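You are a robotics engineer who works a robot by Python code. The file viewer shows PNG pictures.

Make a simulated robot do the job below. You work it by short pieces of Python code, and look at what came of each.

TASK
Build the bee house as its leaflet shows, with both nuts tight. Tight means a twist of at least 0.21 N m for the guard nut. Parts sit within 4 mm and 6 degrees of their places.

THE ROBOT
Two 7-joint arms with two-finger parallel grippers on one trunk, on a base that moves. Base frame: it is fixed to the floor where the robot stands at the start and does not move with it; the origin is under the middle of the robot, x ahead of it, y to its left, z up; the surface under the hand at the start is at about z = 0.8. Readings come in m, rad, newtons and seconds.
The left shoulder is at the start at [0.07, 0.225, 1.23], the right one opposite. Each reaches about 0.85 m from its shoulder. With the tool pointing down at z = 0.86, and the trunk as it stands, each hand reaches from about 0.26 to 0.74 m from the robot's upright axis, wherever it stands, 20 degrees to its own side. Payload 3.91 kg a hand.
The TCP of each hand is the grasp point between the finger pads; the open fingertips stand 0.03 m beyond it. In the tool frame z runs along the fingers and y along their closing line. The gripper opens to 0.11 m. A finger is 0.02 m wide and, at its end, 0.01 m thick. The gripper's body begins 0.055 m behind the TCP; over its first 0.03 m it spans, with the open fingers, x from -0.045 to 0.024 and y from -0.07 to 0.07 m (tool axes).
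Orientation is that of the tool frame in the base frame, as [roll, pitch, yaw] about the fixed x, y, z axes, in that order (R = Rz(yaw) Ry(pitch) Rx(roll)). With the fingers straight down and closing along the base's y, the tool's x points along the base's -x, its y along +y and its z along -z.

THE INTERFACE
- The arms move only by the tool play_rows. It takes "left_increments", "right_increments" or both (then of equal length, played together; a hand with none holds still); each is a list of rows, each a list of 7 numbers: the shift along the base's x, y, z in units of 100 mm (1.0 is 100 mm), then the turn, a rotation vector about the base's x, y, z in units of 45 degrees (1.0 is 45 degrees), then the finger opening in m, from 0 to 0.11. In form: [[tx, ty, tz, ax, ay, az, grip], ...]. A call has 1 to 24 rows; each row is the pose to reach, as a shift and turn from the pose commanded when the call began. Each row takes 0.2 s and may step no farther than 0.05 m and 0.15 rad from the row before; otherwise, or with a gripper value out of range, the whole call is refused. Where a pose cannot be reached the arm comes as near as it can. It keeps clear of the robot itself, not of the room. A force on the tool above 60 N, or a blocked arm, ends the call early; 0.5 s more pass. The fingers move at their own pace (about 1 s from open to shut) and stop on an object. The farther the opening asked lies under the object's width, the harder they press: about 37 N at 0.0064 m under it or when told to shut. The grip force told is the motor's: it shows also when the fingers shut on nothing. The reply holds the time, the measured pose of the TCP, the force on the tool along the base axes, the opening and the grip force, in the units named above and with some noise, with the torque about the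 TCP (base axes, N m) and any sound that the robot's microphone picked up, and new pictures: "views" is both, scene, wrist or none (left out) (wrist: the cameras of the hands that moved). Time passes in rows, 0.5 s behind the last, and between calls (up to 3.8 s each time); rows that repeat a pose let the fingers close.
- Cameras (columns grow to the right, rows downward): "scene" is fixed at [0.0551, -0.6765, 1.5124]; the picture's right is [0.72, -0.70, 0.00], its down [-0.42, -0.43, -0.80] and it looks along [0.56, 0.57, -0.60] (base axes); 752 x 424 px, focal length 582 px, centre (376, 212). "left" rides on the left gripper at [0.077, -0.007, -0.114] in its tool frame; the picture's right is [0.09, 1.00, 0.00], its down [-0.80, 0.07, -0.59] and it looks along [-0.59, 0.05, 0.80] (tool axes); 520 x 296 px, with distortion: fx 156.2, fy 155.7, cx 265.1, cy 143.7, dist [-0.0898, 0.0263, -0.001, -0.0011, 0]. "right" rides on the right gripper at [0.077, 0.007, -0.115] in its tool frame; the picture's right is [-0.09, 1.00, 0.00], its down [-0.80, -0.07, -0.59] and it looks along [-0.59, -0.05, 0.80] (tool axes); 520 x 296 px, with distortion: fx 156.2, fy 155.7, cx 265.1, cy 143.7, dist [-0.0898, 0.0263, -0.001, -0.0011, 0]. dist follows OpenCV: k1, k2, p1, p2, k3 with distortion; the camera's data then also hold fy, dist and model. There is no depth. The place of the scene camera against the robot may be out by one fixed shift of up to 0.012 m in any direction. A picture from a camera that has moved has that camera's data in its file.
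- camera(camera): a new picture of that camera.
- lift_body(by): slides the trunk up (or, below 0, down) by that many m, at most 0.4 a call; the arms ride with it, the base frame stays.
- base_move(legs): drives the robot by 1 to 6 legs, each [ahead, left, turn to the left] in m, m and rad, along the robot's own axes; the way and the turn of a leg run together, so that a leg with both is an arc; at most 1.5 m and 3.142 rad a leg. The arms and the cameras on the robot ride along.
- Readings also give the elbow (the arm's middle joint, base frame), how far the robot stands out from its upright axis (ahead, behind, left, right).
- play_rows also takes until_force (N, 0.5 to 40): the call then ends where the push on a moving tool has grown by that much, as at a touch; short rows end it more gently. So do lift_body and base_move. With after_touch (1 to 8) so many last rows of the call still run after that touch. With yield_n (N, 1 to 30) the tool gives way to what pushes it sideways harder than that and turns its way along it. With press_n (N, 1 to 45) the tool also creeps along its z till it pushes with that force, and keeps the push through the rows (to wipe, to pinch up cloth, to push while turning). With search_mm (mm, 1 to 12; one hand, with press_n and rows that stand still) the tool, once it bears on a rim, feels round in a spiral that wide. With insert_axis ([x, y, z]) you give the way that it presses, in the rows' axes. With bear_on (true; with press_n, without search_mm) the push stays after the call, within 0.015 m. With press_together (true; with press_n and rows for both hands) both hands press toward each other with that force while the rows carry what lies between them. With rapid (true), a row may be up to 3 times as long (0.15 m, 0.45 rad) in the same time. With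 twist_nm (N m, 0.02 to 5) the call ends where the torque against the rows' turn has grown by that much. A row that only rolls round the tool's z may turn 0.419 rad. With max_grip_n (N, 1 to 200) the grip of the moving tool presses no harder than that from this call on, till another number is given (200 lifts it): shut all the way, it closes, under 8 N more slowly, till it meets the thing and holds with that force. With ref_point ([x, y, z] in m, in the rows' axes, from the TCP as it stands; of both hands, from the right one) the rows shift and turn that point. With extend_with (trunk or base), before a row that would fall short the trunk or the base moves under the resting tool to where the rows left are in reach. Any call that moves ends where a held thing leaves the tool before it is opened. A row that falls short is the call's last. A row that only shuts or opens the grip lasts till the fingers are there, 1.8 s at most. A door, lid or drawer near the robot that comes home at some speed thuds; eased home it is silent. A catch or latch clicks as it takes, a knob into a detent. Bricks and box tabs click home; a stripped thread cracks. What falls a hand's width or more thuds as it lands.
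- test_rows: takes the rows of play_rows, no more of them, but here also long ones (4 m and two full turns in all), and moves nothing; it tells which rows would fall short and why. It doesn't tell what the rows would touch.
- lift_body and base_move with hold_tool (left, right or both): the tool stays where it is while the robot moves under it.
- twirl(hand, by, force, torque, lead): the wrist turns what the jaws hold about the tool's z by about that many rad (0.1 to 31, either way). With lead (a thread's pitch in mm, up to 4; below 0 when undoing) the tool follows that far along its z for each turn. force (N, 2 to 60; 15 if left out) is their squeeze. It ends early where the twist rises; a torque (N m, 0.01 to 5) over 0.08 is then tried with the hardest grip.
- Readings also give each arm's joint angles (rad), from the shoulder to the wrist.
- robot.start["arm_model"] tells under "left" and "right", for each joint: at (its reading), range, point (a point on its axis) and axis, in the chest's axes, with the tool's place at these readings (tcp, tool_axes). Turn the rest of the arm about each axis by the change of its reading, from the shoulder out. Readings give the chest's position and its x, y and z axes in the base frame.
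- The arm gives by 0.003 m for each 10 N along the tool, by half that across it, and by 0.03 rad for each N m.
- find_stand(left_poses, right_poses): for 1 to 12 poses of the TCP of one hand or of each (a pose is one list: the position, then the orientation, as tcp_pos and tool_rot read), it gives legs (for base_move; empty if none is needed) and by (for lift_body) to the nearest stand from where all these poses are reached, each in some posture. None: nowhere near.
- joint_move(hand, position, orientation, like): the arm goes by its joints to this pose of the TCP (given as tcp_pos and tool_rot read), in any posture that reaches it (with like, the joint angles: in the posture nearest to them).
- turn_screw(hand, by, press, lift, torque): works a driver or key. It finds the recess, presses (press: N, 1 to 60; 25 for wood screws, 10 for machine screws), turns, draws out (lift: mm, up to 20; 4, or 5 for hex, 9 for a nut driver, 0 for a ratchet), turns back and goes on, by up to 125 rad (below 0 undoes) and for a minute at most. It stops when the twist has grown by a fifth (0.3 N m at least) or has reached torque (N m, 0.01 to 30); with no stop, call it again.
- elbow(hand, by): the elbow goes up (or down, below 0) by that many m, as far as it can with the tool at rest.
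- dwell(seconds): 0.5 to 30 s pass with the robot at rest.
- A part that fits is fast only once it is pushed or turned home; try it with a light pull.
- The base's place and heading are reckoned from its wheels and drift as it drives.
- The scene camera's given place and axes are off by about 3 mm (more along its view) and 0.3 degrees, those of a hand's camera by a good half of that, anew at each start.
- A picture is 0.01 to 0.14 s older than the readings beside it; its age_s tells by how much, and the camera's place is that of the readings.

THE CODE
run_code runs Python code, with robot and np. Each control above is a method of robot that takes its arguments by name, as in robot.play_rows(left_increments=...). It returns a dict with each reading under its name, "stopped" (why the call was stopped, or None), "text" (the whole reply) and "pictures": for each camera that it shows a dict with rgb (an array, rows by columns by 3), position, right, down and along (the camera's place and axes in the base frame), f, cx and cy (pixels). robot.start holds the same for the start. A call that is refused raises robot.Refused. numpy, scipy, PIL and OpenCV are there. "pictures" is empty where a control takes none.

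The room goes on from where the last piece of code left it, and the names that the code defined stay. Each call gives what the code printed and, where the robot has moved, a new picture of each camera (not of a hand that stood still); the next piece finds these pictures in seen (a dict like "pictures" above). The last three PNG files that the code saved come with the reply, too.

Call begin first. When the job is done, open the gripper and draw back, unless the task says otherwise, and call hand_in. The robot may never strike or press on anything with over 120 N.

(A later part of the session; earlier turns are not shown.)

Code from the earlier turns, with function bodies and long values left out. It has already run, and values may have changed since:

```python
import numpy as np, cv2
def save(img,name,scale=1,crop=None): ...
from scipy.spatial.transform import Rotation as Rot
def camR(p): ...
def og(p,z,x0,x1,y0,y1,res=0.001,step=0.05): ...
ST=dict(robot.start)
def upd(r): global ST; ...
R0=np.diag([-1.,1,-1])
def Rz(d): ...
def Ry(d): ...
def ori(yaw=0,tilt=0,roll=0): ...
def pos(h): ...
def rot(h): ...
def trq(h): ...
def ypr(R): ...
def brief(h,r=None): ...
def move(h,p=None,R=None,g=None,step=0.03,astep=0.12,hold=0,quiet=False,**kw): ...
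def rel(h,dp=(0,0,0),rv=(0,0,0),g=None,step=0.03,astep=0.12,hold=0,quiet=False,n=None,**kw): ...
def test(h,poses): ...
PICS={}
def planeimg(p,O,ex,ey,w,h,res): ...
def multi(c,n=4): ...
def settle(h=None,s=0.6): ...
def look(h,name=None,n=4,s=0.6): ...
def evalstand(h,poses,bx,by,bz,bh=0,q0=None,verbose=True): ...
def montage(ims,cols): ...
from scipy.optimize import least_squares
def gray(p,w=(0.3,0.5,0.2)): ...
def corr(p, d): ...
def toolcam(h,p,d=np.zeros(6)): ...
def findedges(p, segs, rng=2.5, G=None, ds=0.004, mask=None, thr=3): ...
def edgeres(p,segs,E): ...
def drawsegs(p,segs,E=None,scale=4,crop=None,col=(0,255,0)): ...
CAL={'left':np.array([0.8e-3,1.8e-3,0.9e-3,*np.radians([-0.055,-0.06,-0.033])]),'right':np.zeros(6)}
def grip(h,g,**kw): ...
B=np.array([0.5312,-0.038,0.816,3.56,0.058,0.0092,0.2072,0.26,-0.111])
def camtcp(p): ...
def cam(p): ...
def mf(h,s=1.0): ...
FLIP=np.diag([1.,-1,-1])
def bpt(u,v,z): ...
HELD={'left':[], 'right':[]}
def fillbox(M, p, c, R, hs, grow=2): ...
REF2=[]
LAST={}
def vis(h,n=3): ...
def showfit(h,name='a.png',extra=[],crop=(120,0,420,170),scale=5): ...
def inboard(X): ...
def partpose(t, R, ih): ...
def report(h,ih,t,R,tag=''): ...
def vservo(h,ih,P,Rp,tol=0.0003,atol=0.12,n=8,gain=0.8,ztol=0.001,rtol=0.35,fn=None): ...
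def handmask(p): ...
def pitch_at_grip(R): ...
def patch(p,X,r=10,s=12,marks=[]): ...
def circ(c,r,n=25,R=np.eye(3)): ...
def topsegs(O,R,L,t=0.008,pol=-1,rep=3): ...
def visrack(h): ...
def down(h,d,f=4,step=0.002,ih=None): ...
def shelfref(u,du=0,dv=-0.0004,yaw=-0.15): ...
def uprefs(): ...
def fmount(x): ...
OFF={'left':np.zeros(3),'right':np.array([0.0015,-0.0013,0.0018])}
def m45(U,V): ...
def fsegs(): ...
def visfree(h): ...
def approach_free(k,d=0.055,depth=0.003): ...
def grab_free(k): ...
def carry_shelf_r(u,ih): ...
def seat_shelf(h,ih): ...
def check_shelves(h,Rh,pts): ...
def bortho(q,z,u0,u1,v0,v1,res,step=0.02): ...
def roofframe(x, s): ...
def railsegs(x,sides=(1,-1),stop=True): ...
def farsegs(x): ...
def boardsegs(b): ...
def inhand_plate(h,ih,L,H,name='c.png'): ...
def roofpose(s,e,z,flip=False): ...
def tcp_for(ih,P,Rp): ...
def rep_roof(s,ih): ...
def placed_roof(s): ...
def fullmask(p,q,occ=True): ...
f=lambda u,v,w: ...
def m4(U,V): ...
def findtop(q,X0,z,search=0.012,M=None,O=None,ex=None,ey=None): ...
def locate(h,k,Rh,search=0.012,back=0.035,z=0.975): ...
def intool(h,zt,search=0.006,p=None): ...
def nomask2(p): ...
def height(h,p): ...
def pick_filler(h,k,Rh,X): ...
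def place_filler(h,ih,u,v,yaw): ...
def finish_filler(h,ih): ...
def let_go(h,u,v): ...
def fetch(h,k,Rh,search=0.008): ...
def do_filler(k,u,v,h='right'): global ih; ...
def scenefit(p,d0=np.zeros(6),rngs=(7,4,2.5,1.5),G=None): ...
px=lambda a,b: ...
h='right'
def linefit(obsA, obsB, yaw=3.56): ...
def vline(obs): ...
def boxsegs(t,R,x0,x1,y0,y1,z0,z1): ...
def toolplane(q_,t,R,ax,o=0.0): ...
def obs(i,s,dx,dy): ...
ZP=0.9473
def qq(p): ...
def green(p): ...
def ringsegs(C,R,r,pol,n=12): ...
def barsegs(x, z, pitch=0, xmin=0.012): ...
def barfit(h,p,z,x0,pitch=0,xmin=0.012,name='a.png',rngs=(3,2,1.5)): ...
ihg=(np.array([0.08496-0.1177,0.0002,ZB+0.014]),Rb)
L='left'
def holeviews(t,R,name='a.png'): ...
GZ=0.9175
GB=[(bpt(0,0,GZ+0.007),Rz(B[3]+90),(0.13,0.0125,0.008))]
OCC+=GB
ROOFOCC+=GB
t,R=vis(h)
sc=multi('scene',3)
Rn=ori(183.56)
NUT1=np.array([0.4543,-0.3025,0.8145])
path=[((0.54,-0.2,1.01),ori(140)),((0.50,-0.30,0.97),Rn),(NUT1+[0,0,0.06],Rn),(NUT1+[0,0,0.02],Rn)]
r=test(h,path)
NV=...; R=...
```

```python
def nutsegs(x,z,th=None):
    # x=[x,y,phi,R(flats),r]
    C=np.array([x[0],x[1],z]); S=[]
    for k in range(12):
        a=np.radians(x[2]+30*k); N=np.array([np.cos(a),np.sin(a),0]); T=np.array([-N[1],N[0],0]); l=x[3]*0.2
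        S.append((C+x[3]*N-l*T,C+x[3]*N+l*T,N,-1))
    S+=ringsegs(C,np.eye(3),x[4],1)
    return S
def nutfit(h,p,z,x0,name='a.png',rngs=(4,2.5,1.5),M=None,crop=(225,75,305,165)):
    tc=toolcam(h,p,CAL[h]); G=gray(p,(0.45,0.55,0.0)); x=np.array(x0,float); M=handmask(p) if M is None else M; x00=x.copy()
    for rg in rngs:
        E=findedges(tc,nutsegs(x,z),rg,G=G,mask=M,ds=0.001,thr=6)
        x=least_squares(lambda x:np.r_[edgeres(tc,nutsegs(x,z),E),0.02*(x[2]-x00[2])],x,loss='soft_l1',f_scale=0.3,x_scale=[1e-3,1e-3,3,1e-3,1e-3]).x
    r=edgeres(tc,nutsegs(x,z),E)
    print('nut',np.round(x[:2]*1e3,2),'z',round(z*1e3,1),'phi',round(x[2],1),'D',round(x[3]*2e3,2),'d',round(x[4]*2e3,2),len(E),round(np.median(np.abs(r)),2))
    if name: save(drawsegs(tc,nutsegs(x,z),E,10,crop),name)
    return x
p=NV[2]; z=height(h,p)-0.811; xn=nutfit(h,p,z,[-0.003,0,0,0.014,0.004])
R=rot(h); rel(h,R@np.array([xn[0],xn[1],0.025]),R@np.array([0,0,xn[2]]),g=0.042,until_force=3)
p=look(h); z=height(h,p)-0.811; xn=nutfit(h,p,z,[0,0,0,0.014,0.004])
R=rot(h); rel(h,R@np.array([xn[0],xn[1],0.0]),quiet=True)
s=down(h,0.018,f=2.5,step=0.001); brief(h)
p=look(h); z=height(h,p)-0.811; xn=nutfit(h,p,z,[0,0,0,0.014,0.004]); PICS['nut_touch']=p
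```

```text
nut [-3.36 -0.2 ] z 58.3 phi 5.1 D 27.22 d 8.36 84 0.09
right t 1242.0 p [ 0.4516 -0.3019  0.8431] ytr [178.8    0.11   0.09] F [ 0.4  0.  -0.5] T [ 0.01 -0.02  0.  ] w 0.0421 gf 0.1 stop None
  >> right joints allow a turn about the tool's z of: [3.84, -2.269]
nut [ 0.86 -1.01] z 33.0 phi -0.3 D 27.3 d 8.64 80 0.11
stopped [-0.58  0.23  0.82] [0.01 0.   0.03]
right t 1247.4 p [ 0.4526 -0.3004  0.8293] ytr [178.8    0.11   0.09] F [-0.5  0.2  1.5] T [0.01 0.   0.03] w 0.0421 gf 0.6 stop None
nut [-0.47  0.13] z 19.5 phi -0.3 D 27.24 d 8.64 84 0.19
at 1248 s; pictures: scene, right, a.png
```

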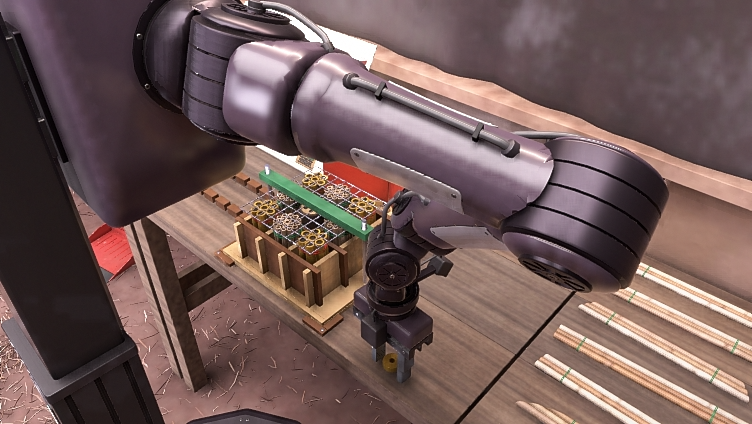

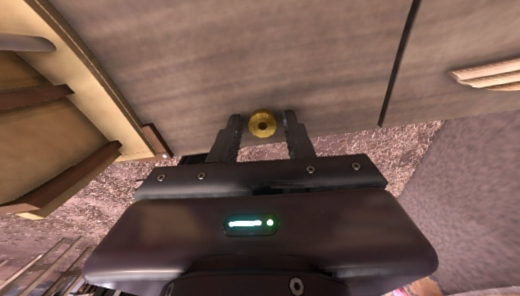

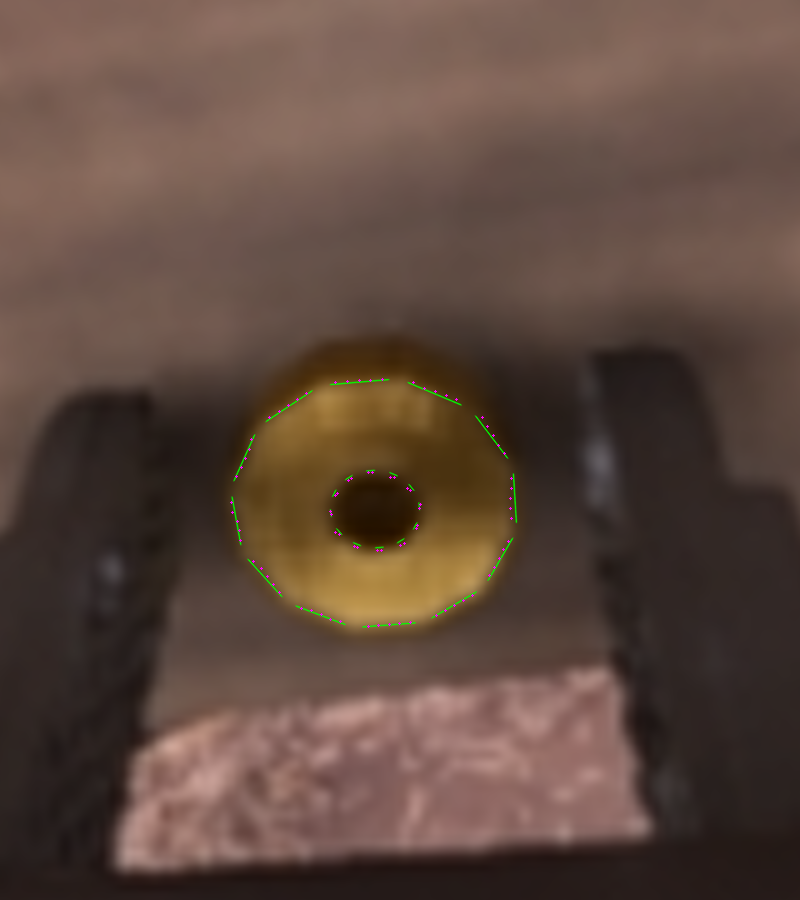

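```python
R=rot(h); rel(h,R@np.array([-0.0005,0,-0.0028]),quiet=True)
p=look(h); z=0.020+height(h,p)-height(h,PICS['nut_touch']); xn=nutfit(h,p,z,[0,0,0,0.0136,0.0043]); print(ypr(p['R']))
```

```text
nut [-0.57 -0.12] z 23.0 phi -0.1 D 27.41 d 8.57 81 0.1
[178.7968   0.1146   0.0913]
at 1249 s; pictures: scene, a.png
```

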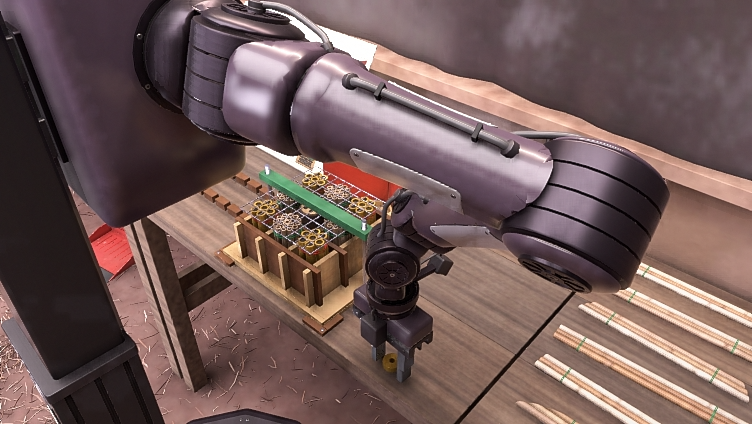

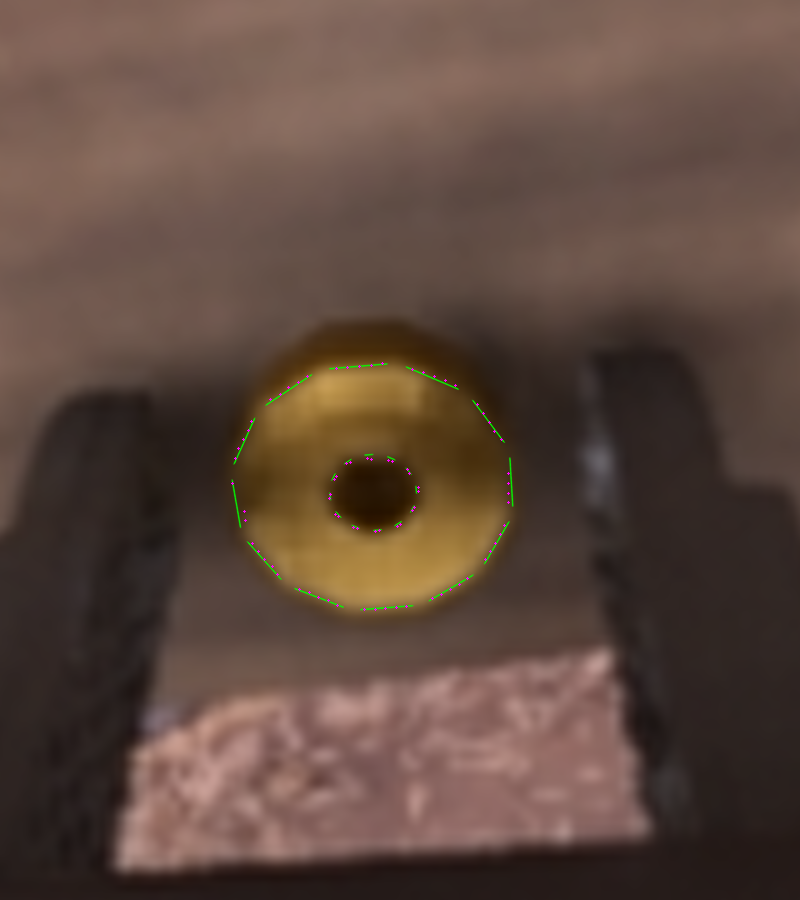

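```python
grip(h,0.034); grip(h,0.0,max_grip_n=200); rel(h,hold=1,quiet=True); brief(h)
p=look(h); ZN=0.020+height(h,p)-height(h,PICS['nut_touch']); print(ZN,ypr(p['R'])); PN=pitch_at_grip(p['R'])
xn=nutfit(h,p,ZN,xn,M=nomask2(p),name='b.png')
r=rel(h,(0,0,0.03),until_force=6,quiet=True); r=rel(h,(0.02,0,0.09))
p=look(h); xn=nutfit(h,p,ZN,xn,M=nomask2(p)); PICS['nut_held']=p
```

```text
right t 1251.3 p [ 0.4517 -0.3018  0.832 ] ytr [178.28   0.29   0.15] F [-0.1  0.1 -0.5] T [ 0.03 -0.03 -0.01] w 0.025 gf 37.1 stop None
0.022763639245779843 [178.2811   0.2865   0.1485]
nut [-0.38 -0.01] z 22.8 phi -10.4 D 27.58 d 8.68 78 0.16
right t 1255.4 p [ 0.4666 -0.301   0.9286] ytr [178.28   0.29   0.15] F [-0.3  0.2  0.4] T [0.01 0.02 0.  ] w 0.025 gf 37.0 stop None
  >> right hand out of reach, approached as far as the arm can: row 4 (row 4: joint 4 at its end (1 is at the shoulder); short by 0.024 m and 0.0 rad) | right joints allow a turn about the tool's z of: [3.491, -2.443]
nut [-0.26 -0.21] z 22.8 phi -11.6 D 26.83 d 8.55 55 0.17
at 1256 s; pictures: scene, right, b.png, a.png
```

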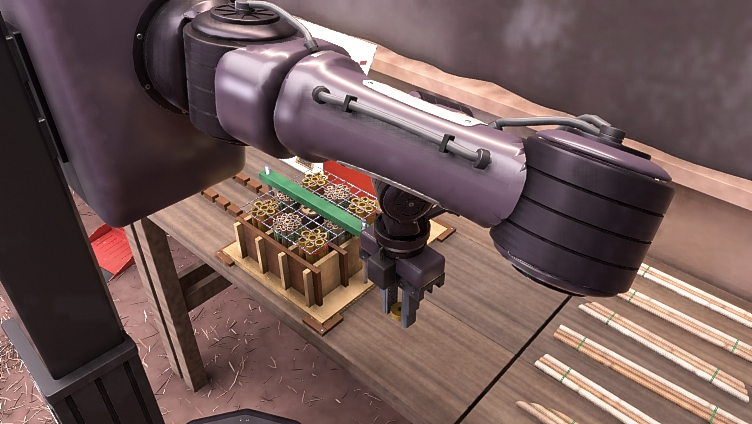

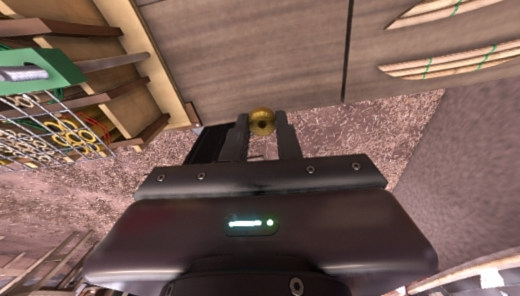

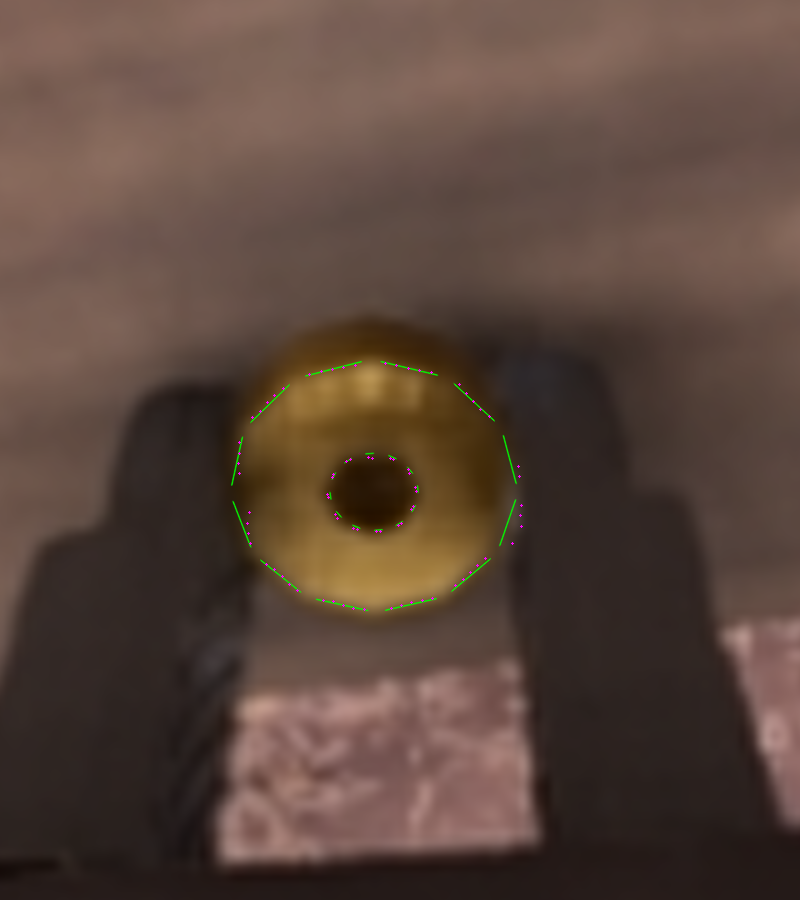

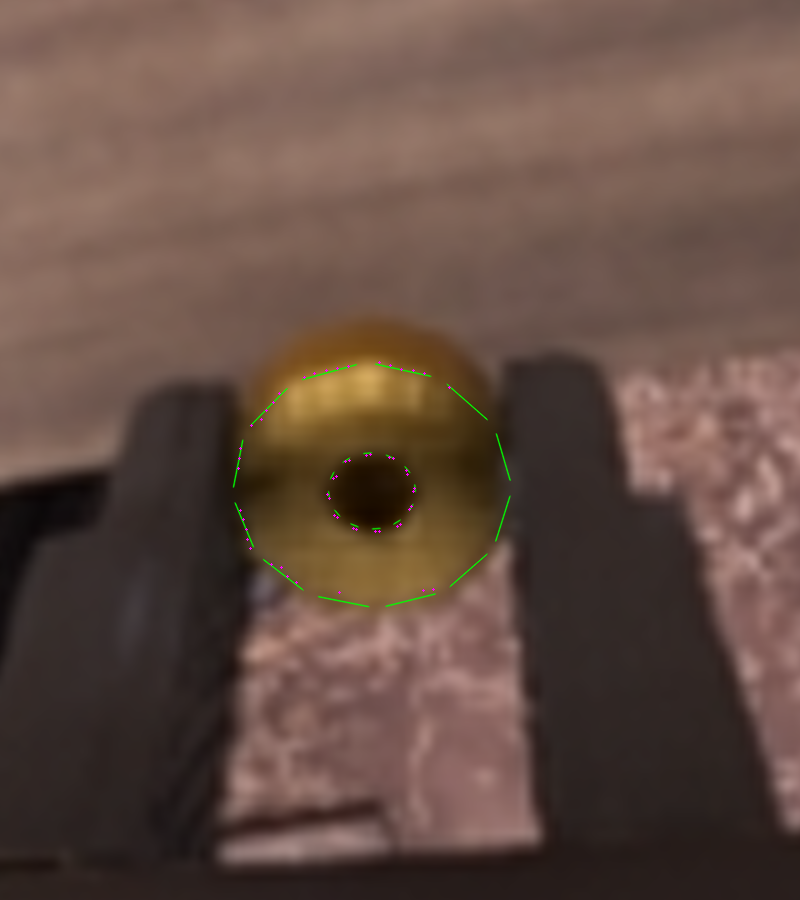

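```python
print(ST['right_joint angles'], ST['chest position'])
PR=bpt(0,-0.1177,0.975); PL=bpt(0,0.1177,0.975)
poses=[(PR,ori(y)) for y in(270,183,93)]+[(PR+[0,0,0.03],ori(183))]+[(PL,ori(y)) for y in(270,183,93)]+[((0.797,0.067,0.834),ori(80)),((0.797,0.067,0.98),ori(80))]
for bx,by,bz in[(0.237,-0.034,1.30),(0.237,-0.034,1.38),(0.237,0.04,1.36),(0.16,-0.034,1.32),(0.16,0.04,1.32),(0.13,-0.034,1.32),(0.24,0.1,1.32)]:
    print(bx,by,bz,evalstand(h,poses,bx,by,bz,verbose=False))
evalstand(h,poses,0.16,-0.034,1.32)
for j,a in enumerate(robot.start['arm_model']['right']['joints'] if 'joints' in robot.start['arm_model']['right'] else []): print(j+1,a['range'])
```

```text
[1.436, 1.466, -1.957, 2.515, -1.264, -0.421, -0.552] [0.2387, -0.033, 1.2896]
0.237 -0.034 1.3 [ 0.17  0.17  0.17  0.12  0.15  0.15  0.15 -0.12 -0.02]
0.237 -0.034 1.38 [ 0.34  0.34  0.34  0.27  0.16  0.16  0.16 -0.26 -0.06]
0.237 0.04 1.36 [ 0.23  0.23  0.23  0.16  0.35  0.35  0.35 -0.06  0.25]
0.16 -0.034 1.32 [ 0.37  0.37  0.36  0.36  0.19  0.19  0.19 -0.24 -0.21]
0.16 0.04 1.32 [ 0.31  0.31  0.31  0.29  0.4   0.4   0.4  -0.24 -0.08]
0.13 -0.034 1.32 [ 0.37  0.37  0.36  0.36  0.19  0.19  0.19 -0.25 -0.2 ]
0.24 0.1 1.32 [0.13 0.13 0.13 0.08 0.34 0.34 0.35 0.34 0.34]
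[ 0.5385 -0.1555  0.975 ] [-90.  -0.   0.] err 0.0000 q [ 1.81  0.55 -2.13  2.07 -1.1  -0.02 -1.68] margin 0.37 j5 elbow [ 0.49 -0.41  1.37]
[ 0.5385 -0.1555  0.975 ] [-177.   -0.    0.] err 0.0000 q [ 1.81  0.55 -2.13  2.07 -1.1  -0.02 -0.16] margin 0.37 j5 elbow [ 0.49 -0.41  1.37]
[ 0.5385 -0.1555  0.975 ] [93. -0.  0.] err 0.0000 q [ 1.8   0.55 -2.13  2.07 -1.1  -0.02  1.41] margin 0.36 j5 elbow [ 0.49 -0.41  1.37]
[ 0.5385 -0.1555  1.005 ] [-177.   -0.    0.] err 0.0000 q [ 1.92  0.55 -2.14  2.12 -1.1   0.06 -0.13] margin 0.36 j5 elbow [ 0.49 -0.41  1.4 ]
[0.5239 0.0795 0.975 ] [-90.  -0.   0.] err 0.0000 q [ 1.73 -0.21 -1.99  1.55 -1.12  0.17 -1.37] margin 0.19 j2 elbow [ 0.52 -0.18  1.36]
[0.5239 0.0795 0.975 ] [-177.   -0.    0.] err 0.0000 q [ 1.73 -0.21 -1.99  1.55 -1.12  0.17  0.14] margin 0.19 j2 elbow [ 0.52 -0.18  1.36]
[0.5239 0.0795 0.975 ] [93. -0.  0.] err 0.0000 q [ 1.73 -0.21 -1.99  1.55 -1.13  0.17  1.71] margin 0.19 j2 elbow [ 0.52 -0.18  1.36]
(0.797, 0.067, 0.834) [80. -0.  0.] err 0.2413 q [ 1.22 -0.4  -2.57  0.03 -0.06  1.14  2.19] margin 0.00 j2 elbow [ 0.51 -0.16  1.24]
(0.797, 0.067, 0.98) [80. -0.  0.] err 0.2081 q [ 1.46 -0.4  -2.57  0.11 -0.07  1.32  2.19] margin 0.00 j2 elbow [ 0.5  -0.14  1.28]
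at 1256 s; pictures: none, as the robot has not moved
```

```python
move(h,(0.56,-0.29,0.96),Rn,quiet=True); move(h,(0.60,-0.25,1.01),Rn)
r=robot.base_move(legs=[[-0.08,0.0,0]]); upd(r); print(r['stopped'],ST['robot x, y, heading'] if 'robot x, y, heading' in ST else '')
r=robot.lift_body(by=0.02); upd(r)
HELD[h]=[(np.array([0,0,ZN+0.005]),np.eye(3),(0.015,0.015,0.005))]
ihn=(np.array([-0.0003,-0.0001,ZN+0.010]),Ry(PN)@FLIP)
for yaw in (138.56,228.56,273.56):
    move(h,bpt(0,-0.1177,1.005)-OFF[h],ori(yaw),quiet=True)
    t,R=vis(h); p=LAST[h]
    print('off',np.round((t-p['tcp'])*1e3,1),np.round((t-camtcp(p)[0])*1e3,1),np.round(np.degrees(Rot.from_matrix(R@p['R'].T).as_rotvec()),2),len(p['E']))
    showfit(h,{138.56:'a.png',228.56:'b.png',273.56:'c.png'}[yaw],crop=(60,0,460,170),scale=4,extra=topsegs(bpt(0,0,GZ+0.014),Rz(B[3]+90),0.258,0.022))
print(ST['right_joint angles'])
```

```text
right t 1258.4 p [ 0.599  -0.249   1.0091] ytr [-176.1     0.23    0.21] F [ 0.5  0.3 -0.1] T [-0.03  0.01 -0.03] w 0.025 gf 37.2 stop None
  >> right joints allow a turn about the tool's z of: [3.316, -2.618]
None [0.1519, -0.0327, 0.005]
off [-0.7 -0.4 -0.1] [ 0.2 -0.4 -0.4] [ 0.04 -0.33 -0.03] 91
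  weak fit 46 0.10112972547957569
off [-0.7 -0.5  0.8] [ 1.3 -1.1  1.2] [0.03 0.04 0.03] 46
  weak fit 45 0.19082603412726942
off [-0.4  1.1  2.2] [ 0.7 -0.1  1.2] [-0.03 -0.04  0.02] 45
[1.972, 0.555, -2.182, 2.117, -1.066, 0.101, -1.719]
at 1270 s; pictures: scene, right, left, a.png, b.png, c.png
```

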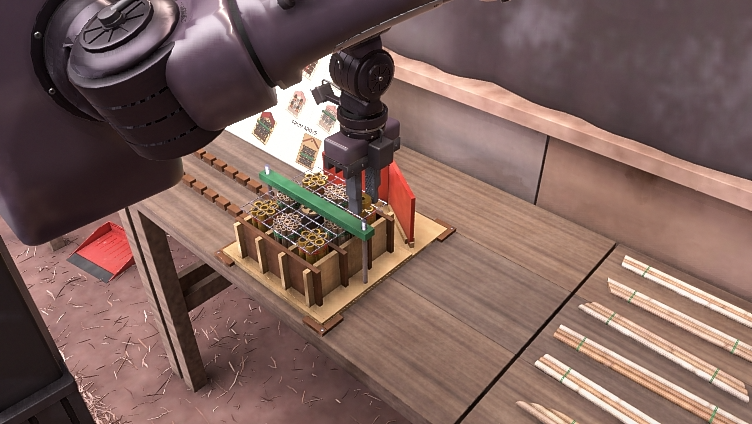

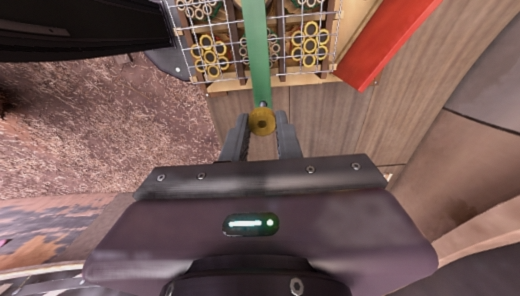

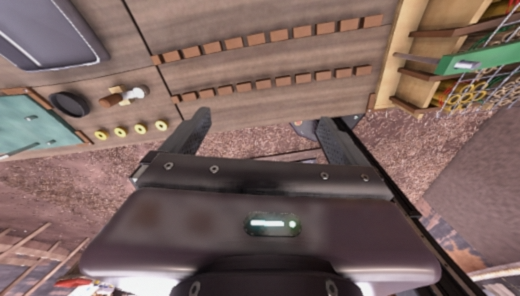

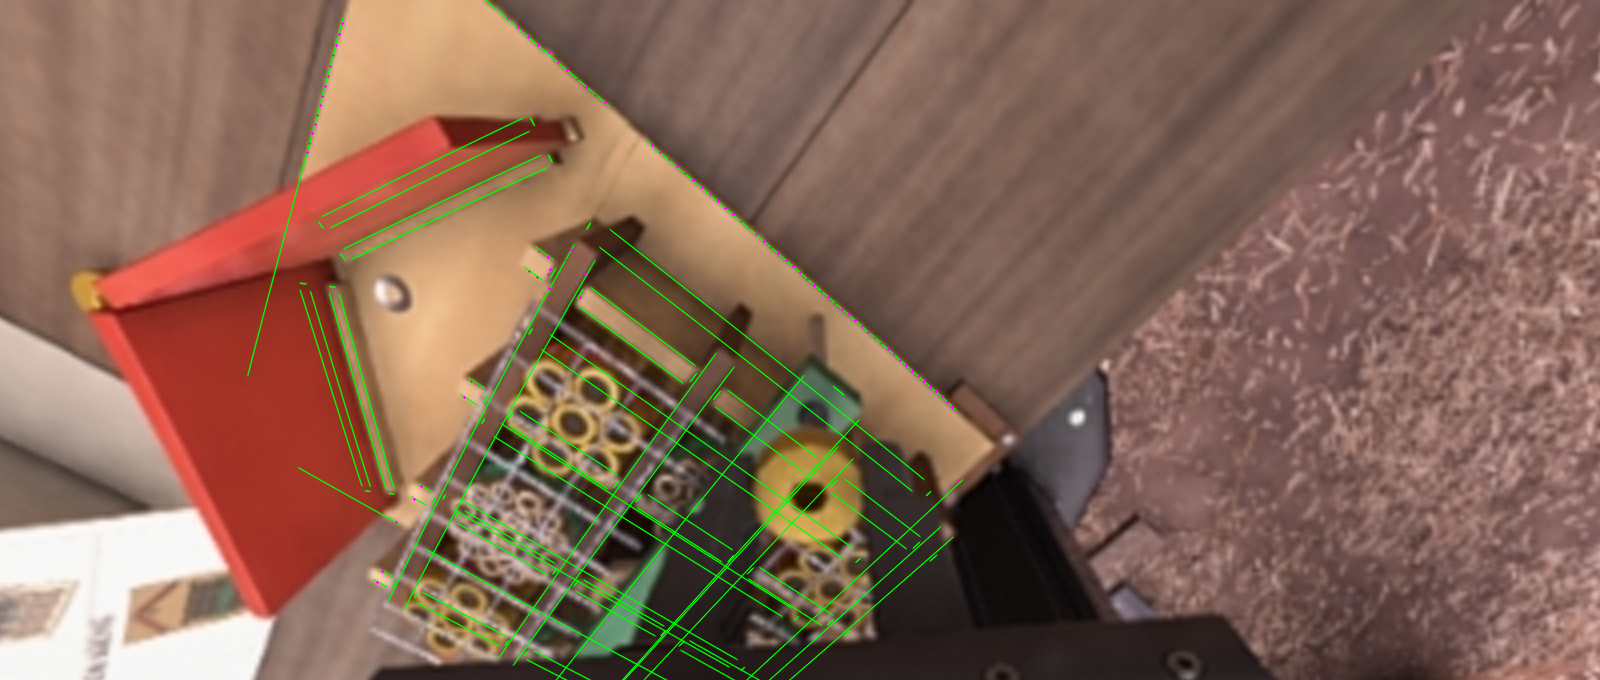

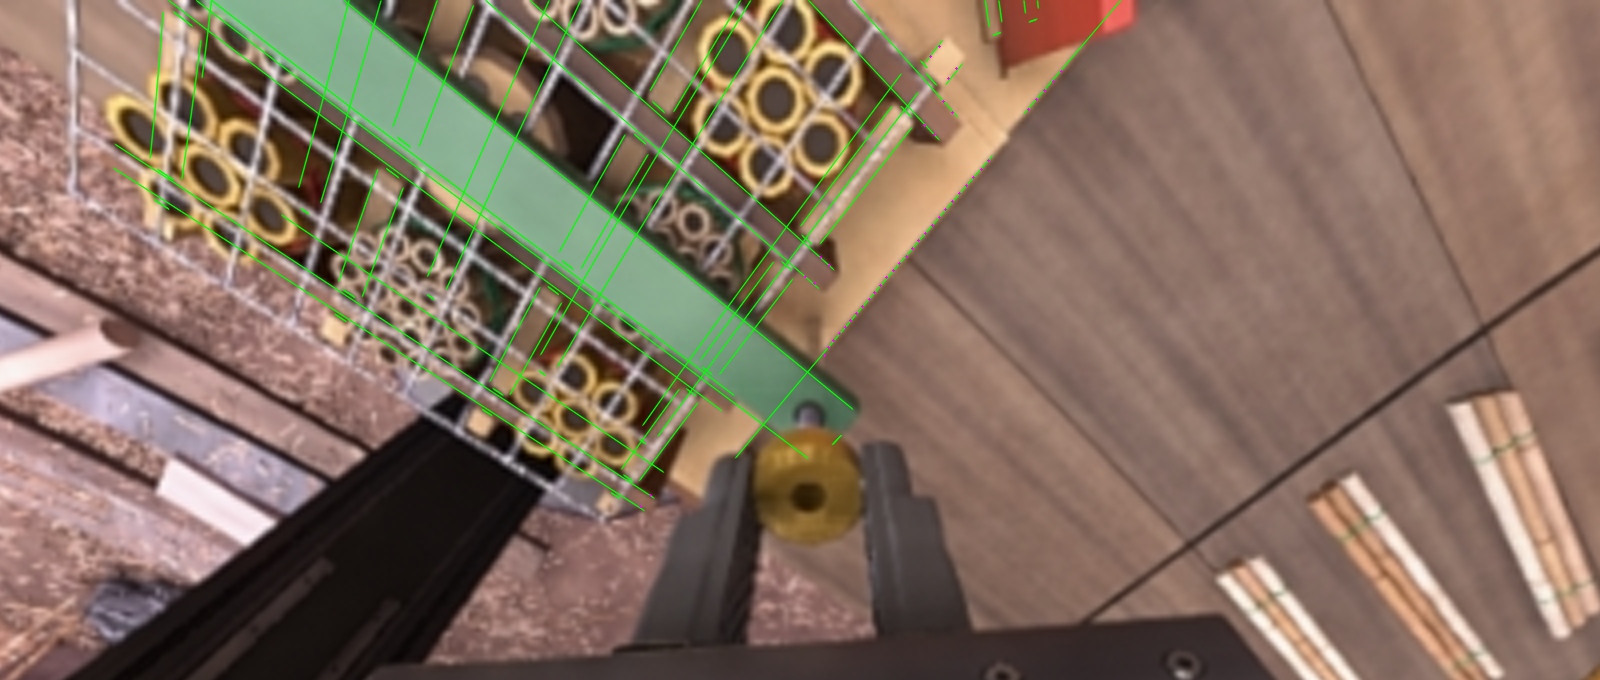

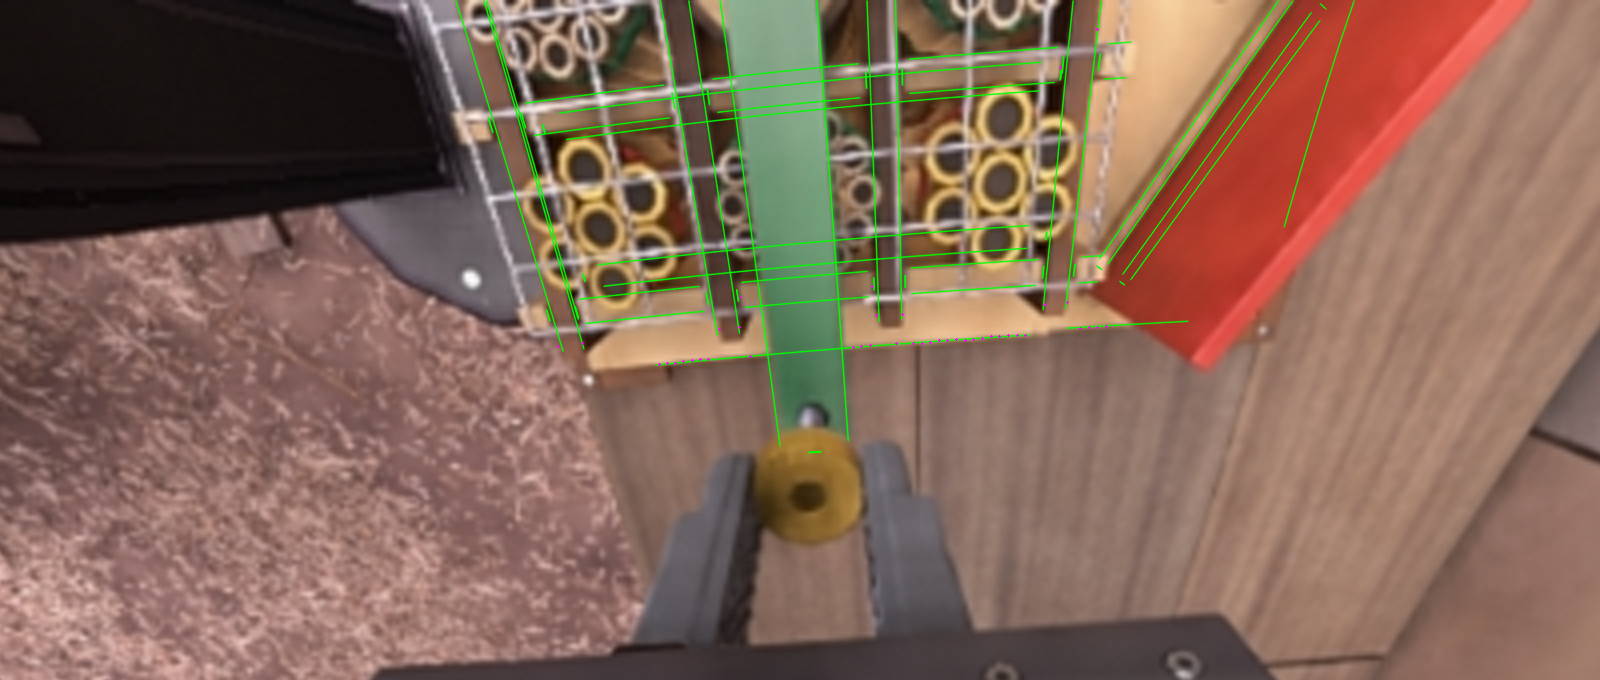

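```python
OFF['right']=np.array([0.0,-0.0004,0.0008])
BARS=topsegs(bpt(-0.00025,0,GZ+0.0145),Rz(B[3]+90-0.18),0.236,0.022,rep=0)
def truepose2(p,prior=1.0):
    h=p['cam']; pc=corr(p,CAL[h]); pc['position']=pc['position']+OFF[h]; S=boardsegs(B); S2=REF2; d=np.zeros(6); Gg=green(p); 
    M0=handmask(p); tc=toolcam(h,p,CAL[h])
    for b in HELD[h]: fillbox(M0,tc,*b)
    for rg in(3,2,1.5):
        q=corr(pc,d); E=findedges(q,S,rg,mask=fullmask(p,q))
        E+=[(k+len(S),t,uv) for k,t,uv in findedges(q,S2,rg,mask=fullmask(p,q,False))]
        c=inboard(q['position'])
        for k,s in enumerate(BARS):
            # only edges whose side wall is hidden from the camera
            e=inboard(0.5*(s[0]+s[1]))[0]
            if (c[0]-e)*np.sign(e)<0.002: E+=[(k+len(S)+len(S2),t,uv) for _,t,uv in findedges(q,[s],rg,G=Gg,mask=M0,ds=0.005,thr=8)]
        SS=S+S2+BARS
        d=least_squares(lambda d:np.r_[edgeres(corr(pc,d),SS,E),prior*d[:3]/0.002,prior*d[3:]/0.004],d,loss='soft_l1',f_scale=0.3,x_scale=1e-3).x
    q=corr(pc,d); r=edgeres(q,SS,E)
    R=camR(q).T@camR(tc); t=q['position']-R@tc['position']
    p['E']=E; p['S']=SS; p['q']=q
    return q,t,R,len(E),np.median(np.abs(r))
def vis2(h,n=3):
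    p=look(h,n=n,s=0.5); q,t,R,ne,m=truepose2(p); LAST[h]=p
    if ne<50 or m>0.3: print('  weak fit',ne,m)
    return t,R
POSTR=bpt(-0.0006,-0.1180,ZP)
RPn=Rz(273.56-180)
t,R=vservo(h,ihn,POSTR+[0,0,0.010],RPn,tol=0.0004,atol=1,n=4,rtol=0.35,fn=vis2)
def postview(h,POST,t,R,ih):
    q=LAST[h]['q']; Pn,Rn_=partpose(t,R,ih); base=np.r_[POST[:2],GZ+0.0145]
    a=patch(q,POST,25,10,[circ(base,0.004),circ(base,0.005),circ(Pn,0.0137),circ(Pn+[0,0,0.01],0.0137),circ(Pn+[0,0,0.01],0.0043)])
    sc=multi('scene',4); sc['cam']='scene'; qs=cam(sc)
    b=patch(qs,POST,25,10,[circ(POST,0.003),circ(base,0.004),circ(Pn,0.0137),circ(Pn+[0,0,0.01],0.0137)])
    save(np.vstack([np.hstack([patch(q,POST,25,10),patch(qs,POST,25,10)]),np.hstack([a,b])]),'b.png')
postview(h,POSTR,t,R,ihn); showfit(h,crop=(100,0,420,170))
```

```text
err [  0.11  -0.8  -15.17] [-0.3  -0.23 -0.17]
  err [-0.26  0.73  0.88] [ 0.07  0.2  -0.16]
  err [ 0.14 -0.24  0.74] [ 0.08  0.3  -0.19]
at 1273 s; pictures: scene, right, b.png, a.png
```

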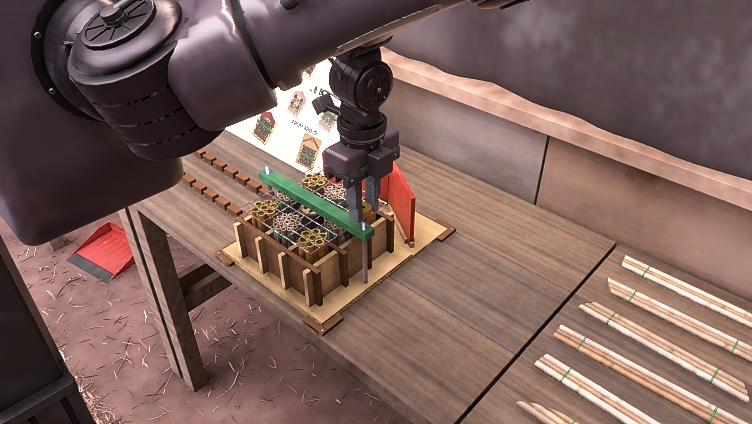

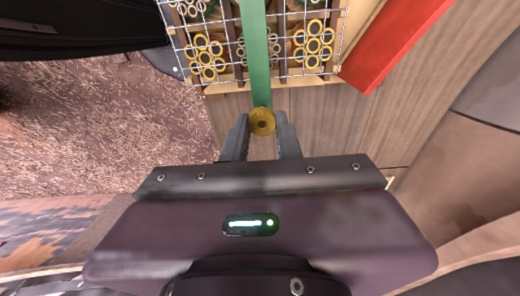

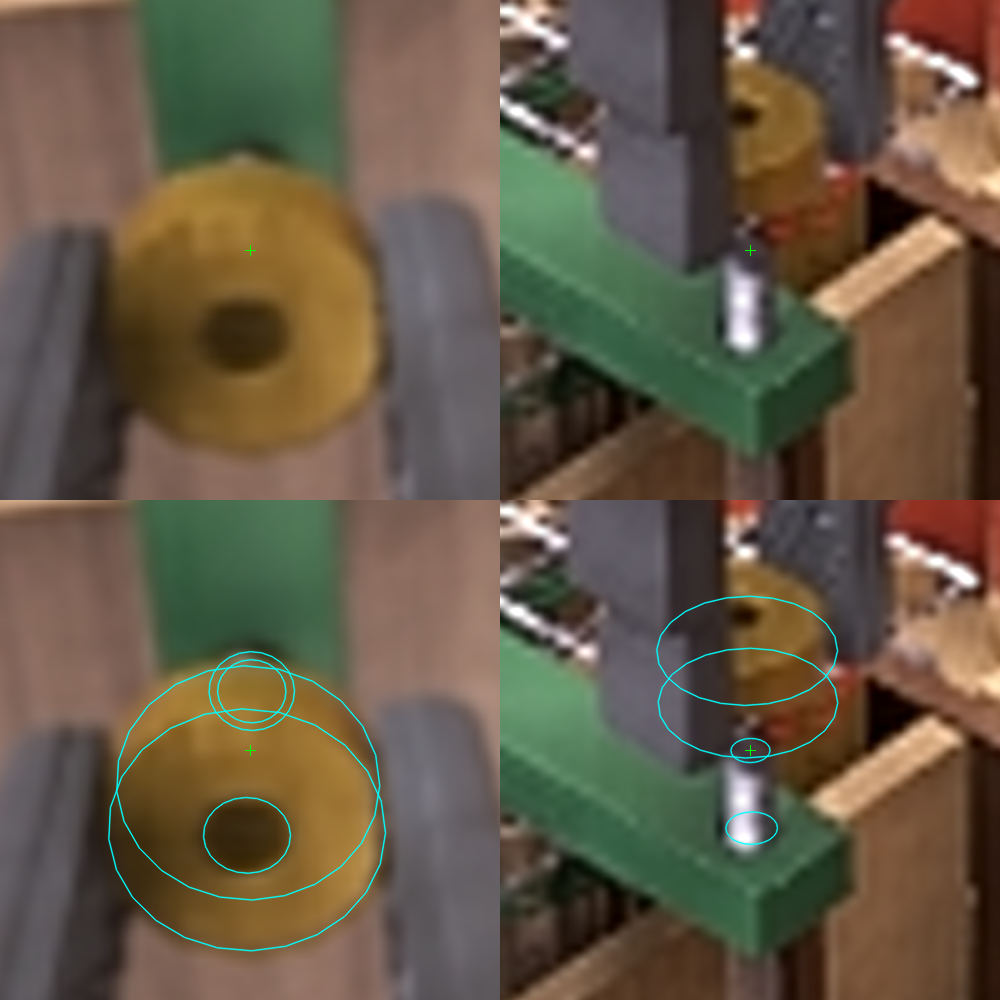

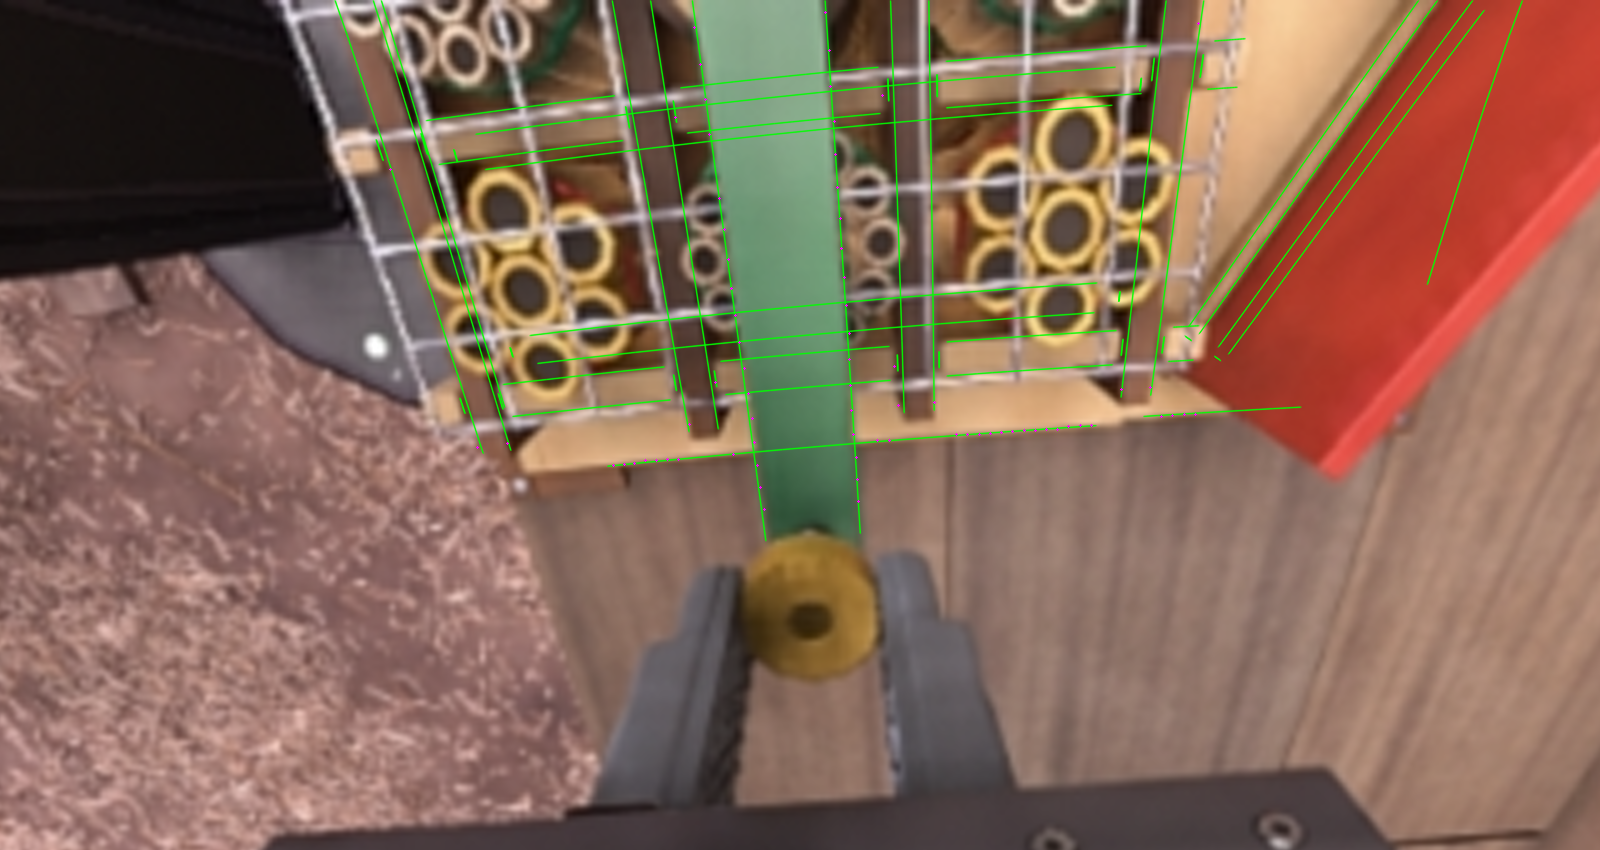

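```python
rel(h,(0,0,0.04),quiet=True)
X=np.array([0.50,-0.30,1.0]); qs=cam(dict(sc)); dv=X-qs['position']; dv/=np.linalg.norm(dv)
ey=np.cross([0,0,-1],dv); ey/=np.linalg.norm(ey); Rv=np.c_[dv,ey,np.cross(dv,ey)]; print(Rv,ypr(Rv),np.linalg.det(Rv))
test(h,[((0.52,-0.27,1.03),ori(225)),(X,Rv)])
Rv2=Rv@Rz(90); test(h,[((0.52,-0.27,1.03),ori(180)),(X,Rv2)])
```

```text
[[ 0.5776  0.6449 -0.5005]
 [ 0.4874 -0.7642 -0.4223]
 [-0.6548  0.     -0.7558]] [-139.8392   40.9079    0.    ] 1.0000000000000002
every row is in reach
every row is in reach
at 1274 s; pictures: scene, right
```

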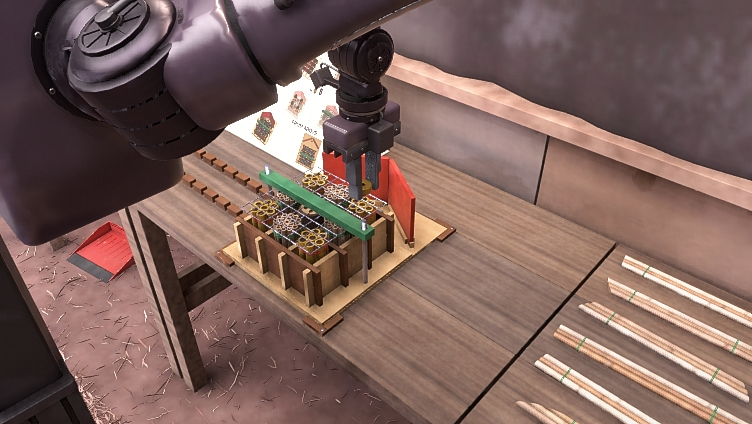

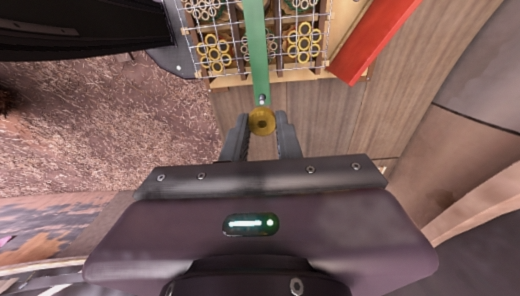

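```python
def profile(ax,name=None):
    settle(h); sc=multi('scene',6); sc['cam']='scene'; q_=cam(sc); t=pos(h)+OFF[h]; R=rot(h)
    e=R[:,ax]; res=0.0001
    im=planeimg(q_,t-0.035*e-0.01*R[:,2],e,R[:,2],0.07,0.06,res)
    for a in np.arange(-0.03,0.031,0.01):
        for z in np.arange(0,0.05,0.01): cv2.drawMarker(im,(int(round((a+0.035)/res)),int(round((z+0.01)/res))),(0,255,255),cv2.MARKER_CROSS,8,1)
    return im
move(h,(0.52,-0.27,1.03),ori(225),quiet=True); move(h,X,Rv); a=profile(1)
move(h,X,Rv@Rz(45),quiet=True); move(h,X,Rv2); b=profile(0)
save(np.hstack([a,b]),'a.png')
```

```text
right t 1278.5 p [ 0.502  -0.2995  1.0003] ytr [-140.06   41.02    0.09] F [-0.3  0.  -0.4] T [ 0.    0.01 -0.02] w 0.025 gf 37.0 stop None
  >> right joints allow a turn about the tool's z of: [4.014, -1.745]
right t 1283.4 p [ 0.4989 -0.3     1.0007] ytr [130.04  -0.46  41.17] F [ 0.   0.5 -0.4] T [ 0.02 -0.04 -0.01] w 0.025 gf 37.0 stop None
  >> right joints allow a turn about the tool's z of: [2.443, -3.316]
at 1284 s; pictures: scene, right, a.png
```

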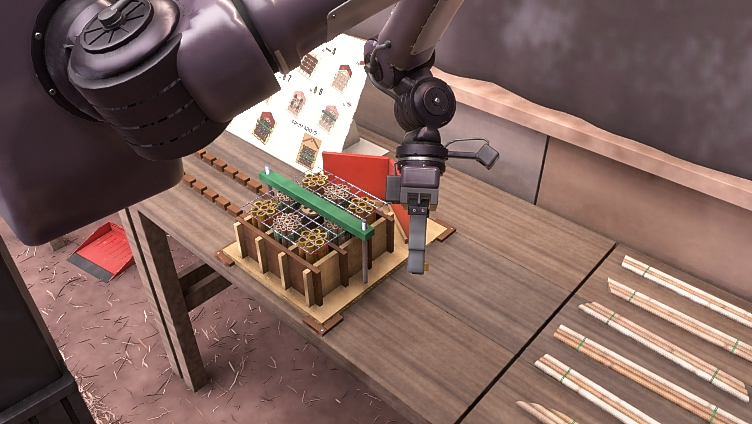

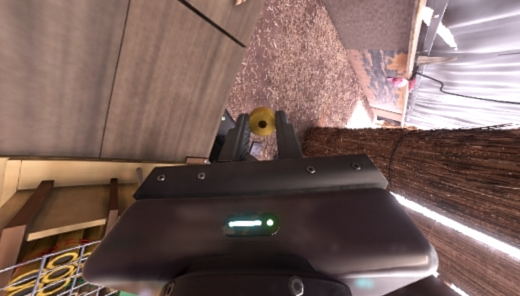

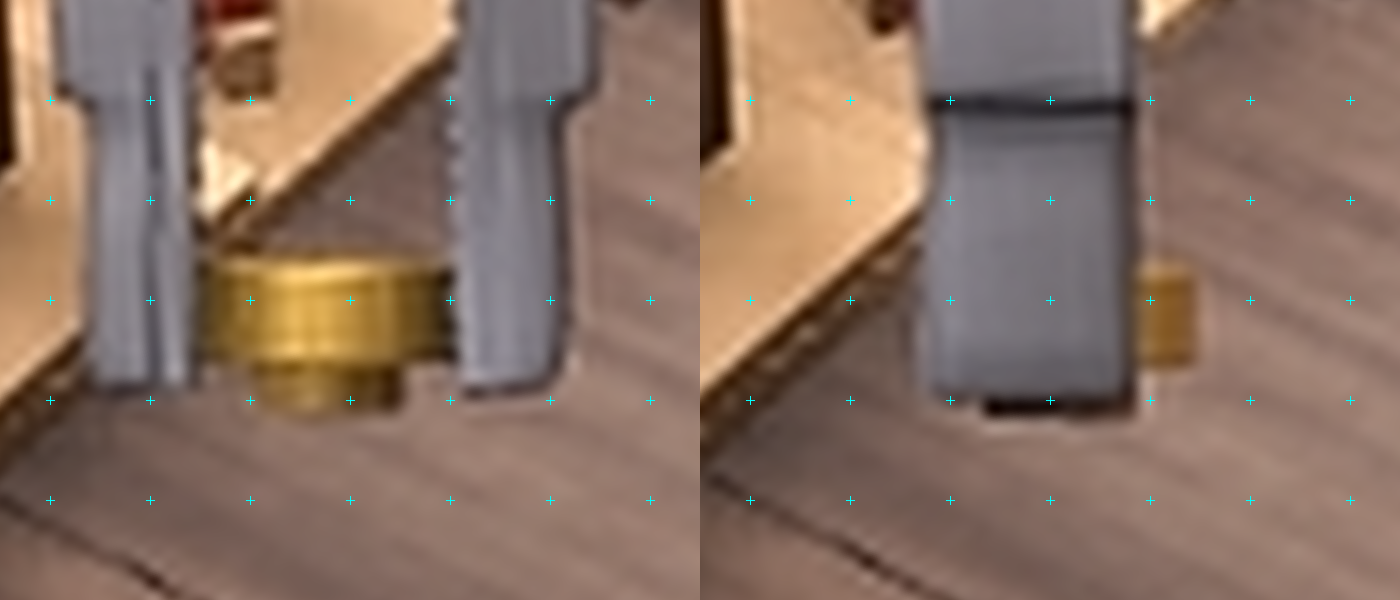

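```python
move(h,(0.54,-0.30,0.98),Rn,quiet=True)
move(h,(0.55,-0.30,0.85),Rz(183.56)@Ry(-PN)@R0 if False else ori(183.56,PN),quiet=True)
s=down(h,0.022,f=2.5,step=0.001); brief(h)
p=look(h); print(height(h,p)); ZN=0.017
xn=nutfit(h,p,ZN,[0.003,0,-11,0.013,0.004],M=nomask2(p),name=None); H0=height(h,p)
grip(h,0.040); HELD[h]=[]
p=look(h); z=ZN+height(h,p)-H0; xn=nutfit(h,p,z,xn,name=None)
for i in range(4):
    R=rot(h); rel(h,R@np.array([xn[0],xn[1],0.0])*(1 if i==0 else 0.8),quiet=True)
    p=look(h); z=ZN+height(h,p)-H0; xn=nutfit(h,p,z,[0,0,xn[2],0.013,0.004])
    if np.abs(xn[:2]).max()<0.0004: break
print(ypr(p['R']))
save(montage([cv2.resize(cv2.rotate(PICS[k]['rgb'],cv2.ROTATE_180),None,fx=1.5,fy=1.5,interpolation=cv2.INTER_CUBIC) for k in('leaf1','leaf2','leaf4','leaf5')],2) if False else np.vstack([np.hstack([cv2.resize(cv2.rotate(PICS[k]['rgb'],cv2.ROTATE_180),None,fx=1.5,fy=1.5,interpolation=cv2.INTER_CUBIC) for k in ks]) for ks in(('leaf1','leaf2'),('leaf4','leaf5'))]),'b.png')
```

```text
stopped [-0.03 -0.38  0.44] [-0.02 -0.01  0.  ]
right t 1294.2 p [ 0.5488 -0.2988  0.8315] ytr [-176.28    0.06   -0.03] F [ 0.2 -0.9 -0.5] T [-0.02 -0.01  0.  ] w 0.025 gf 37.1 stop None
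0.8319271698656125
nut [2.86 0.23] z 17.0 phi -11.4 D 26.24 d 7.94 57 0.19
nut [2.57 0.04] z 18.0 phi -8.3 D 26.63 d 7.96 82 0.11
nut [-0.29 -0.31] z 17.9 phi -9.0 D 26.58 d 8.14 79 0.11
[-176.3331    0.5157   -0.2631]
at 1297 s; pictures: scene, right, a.png, b.png
```

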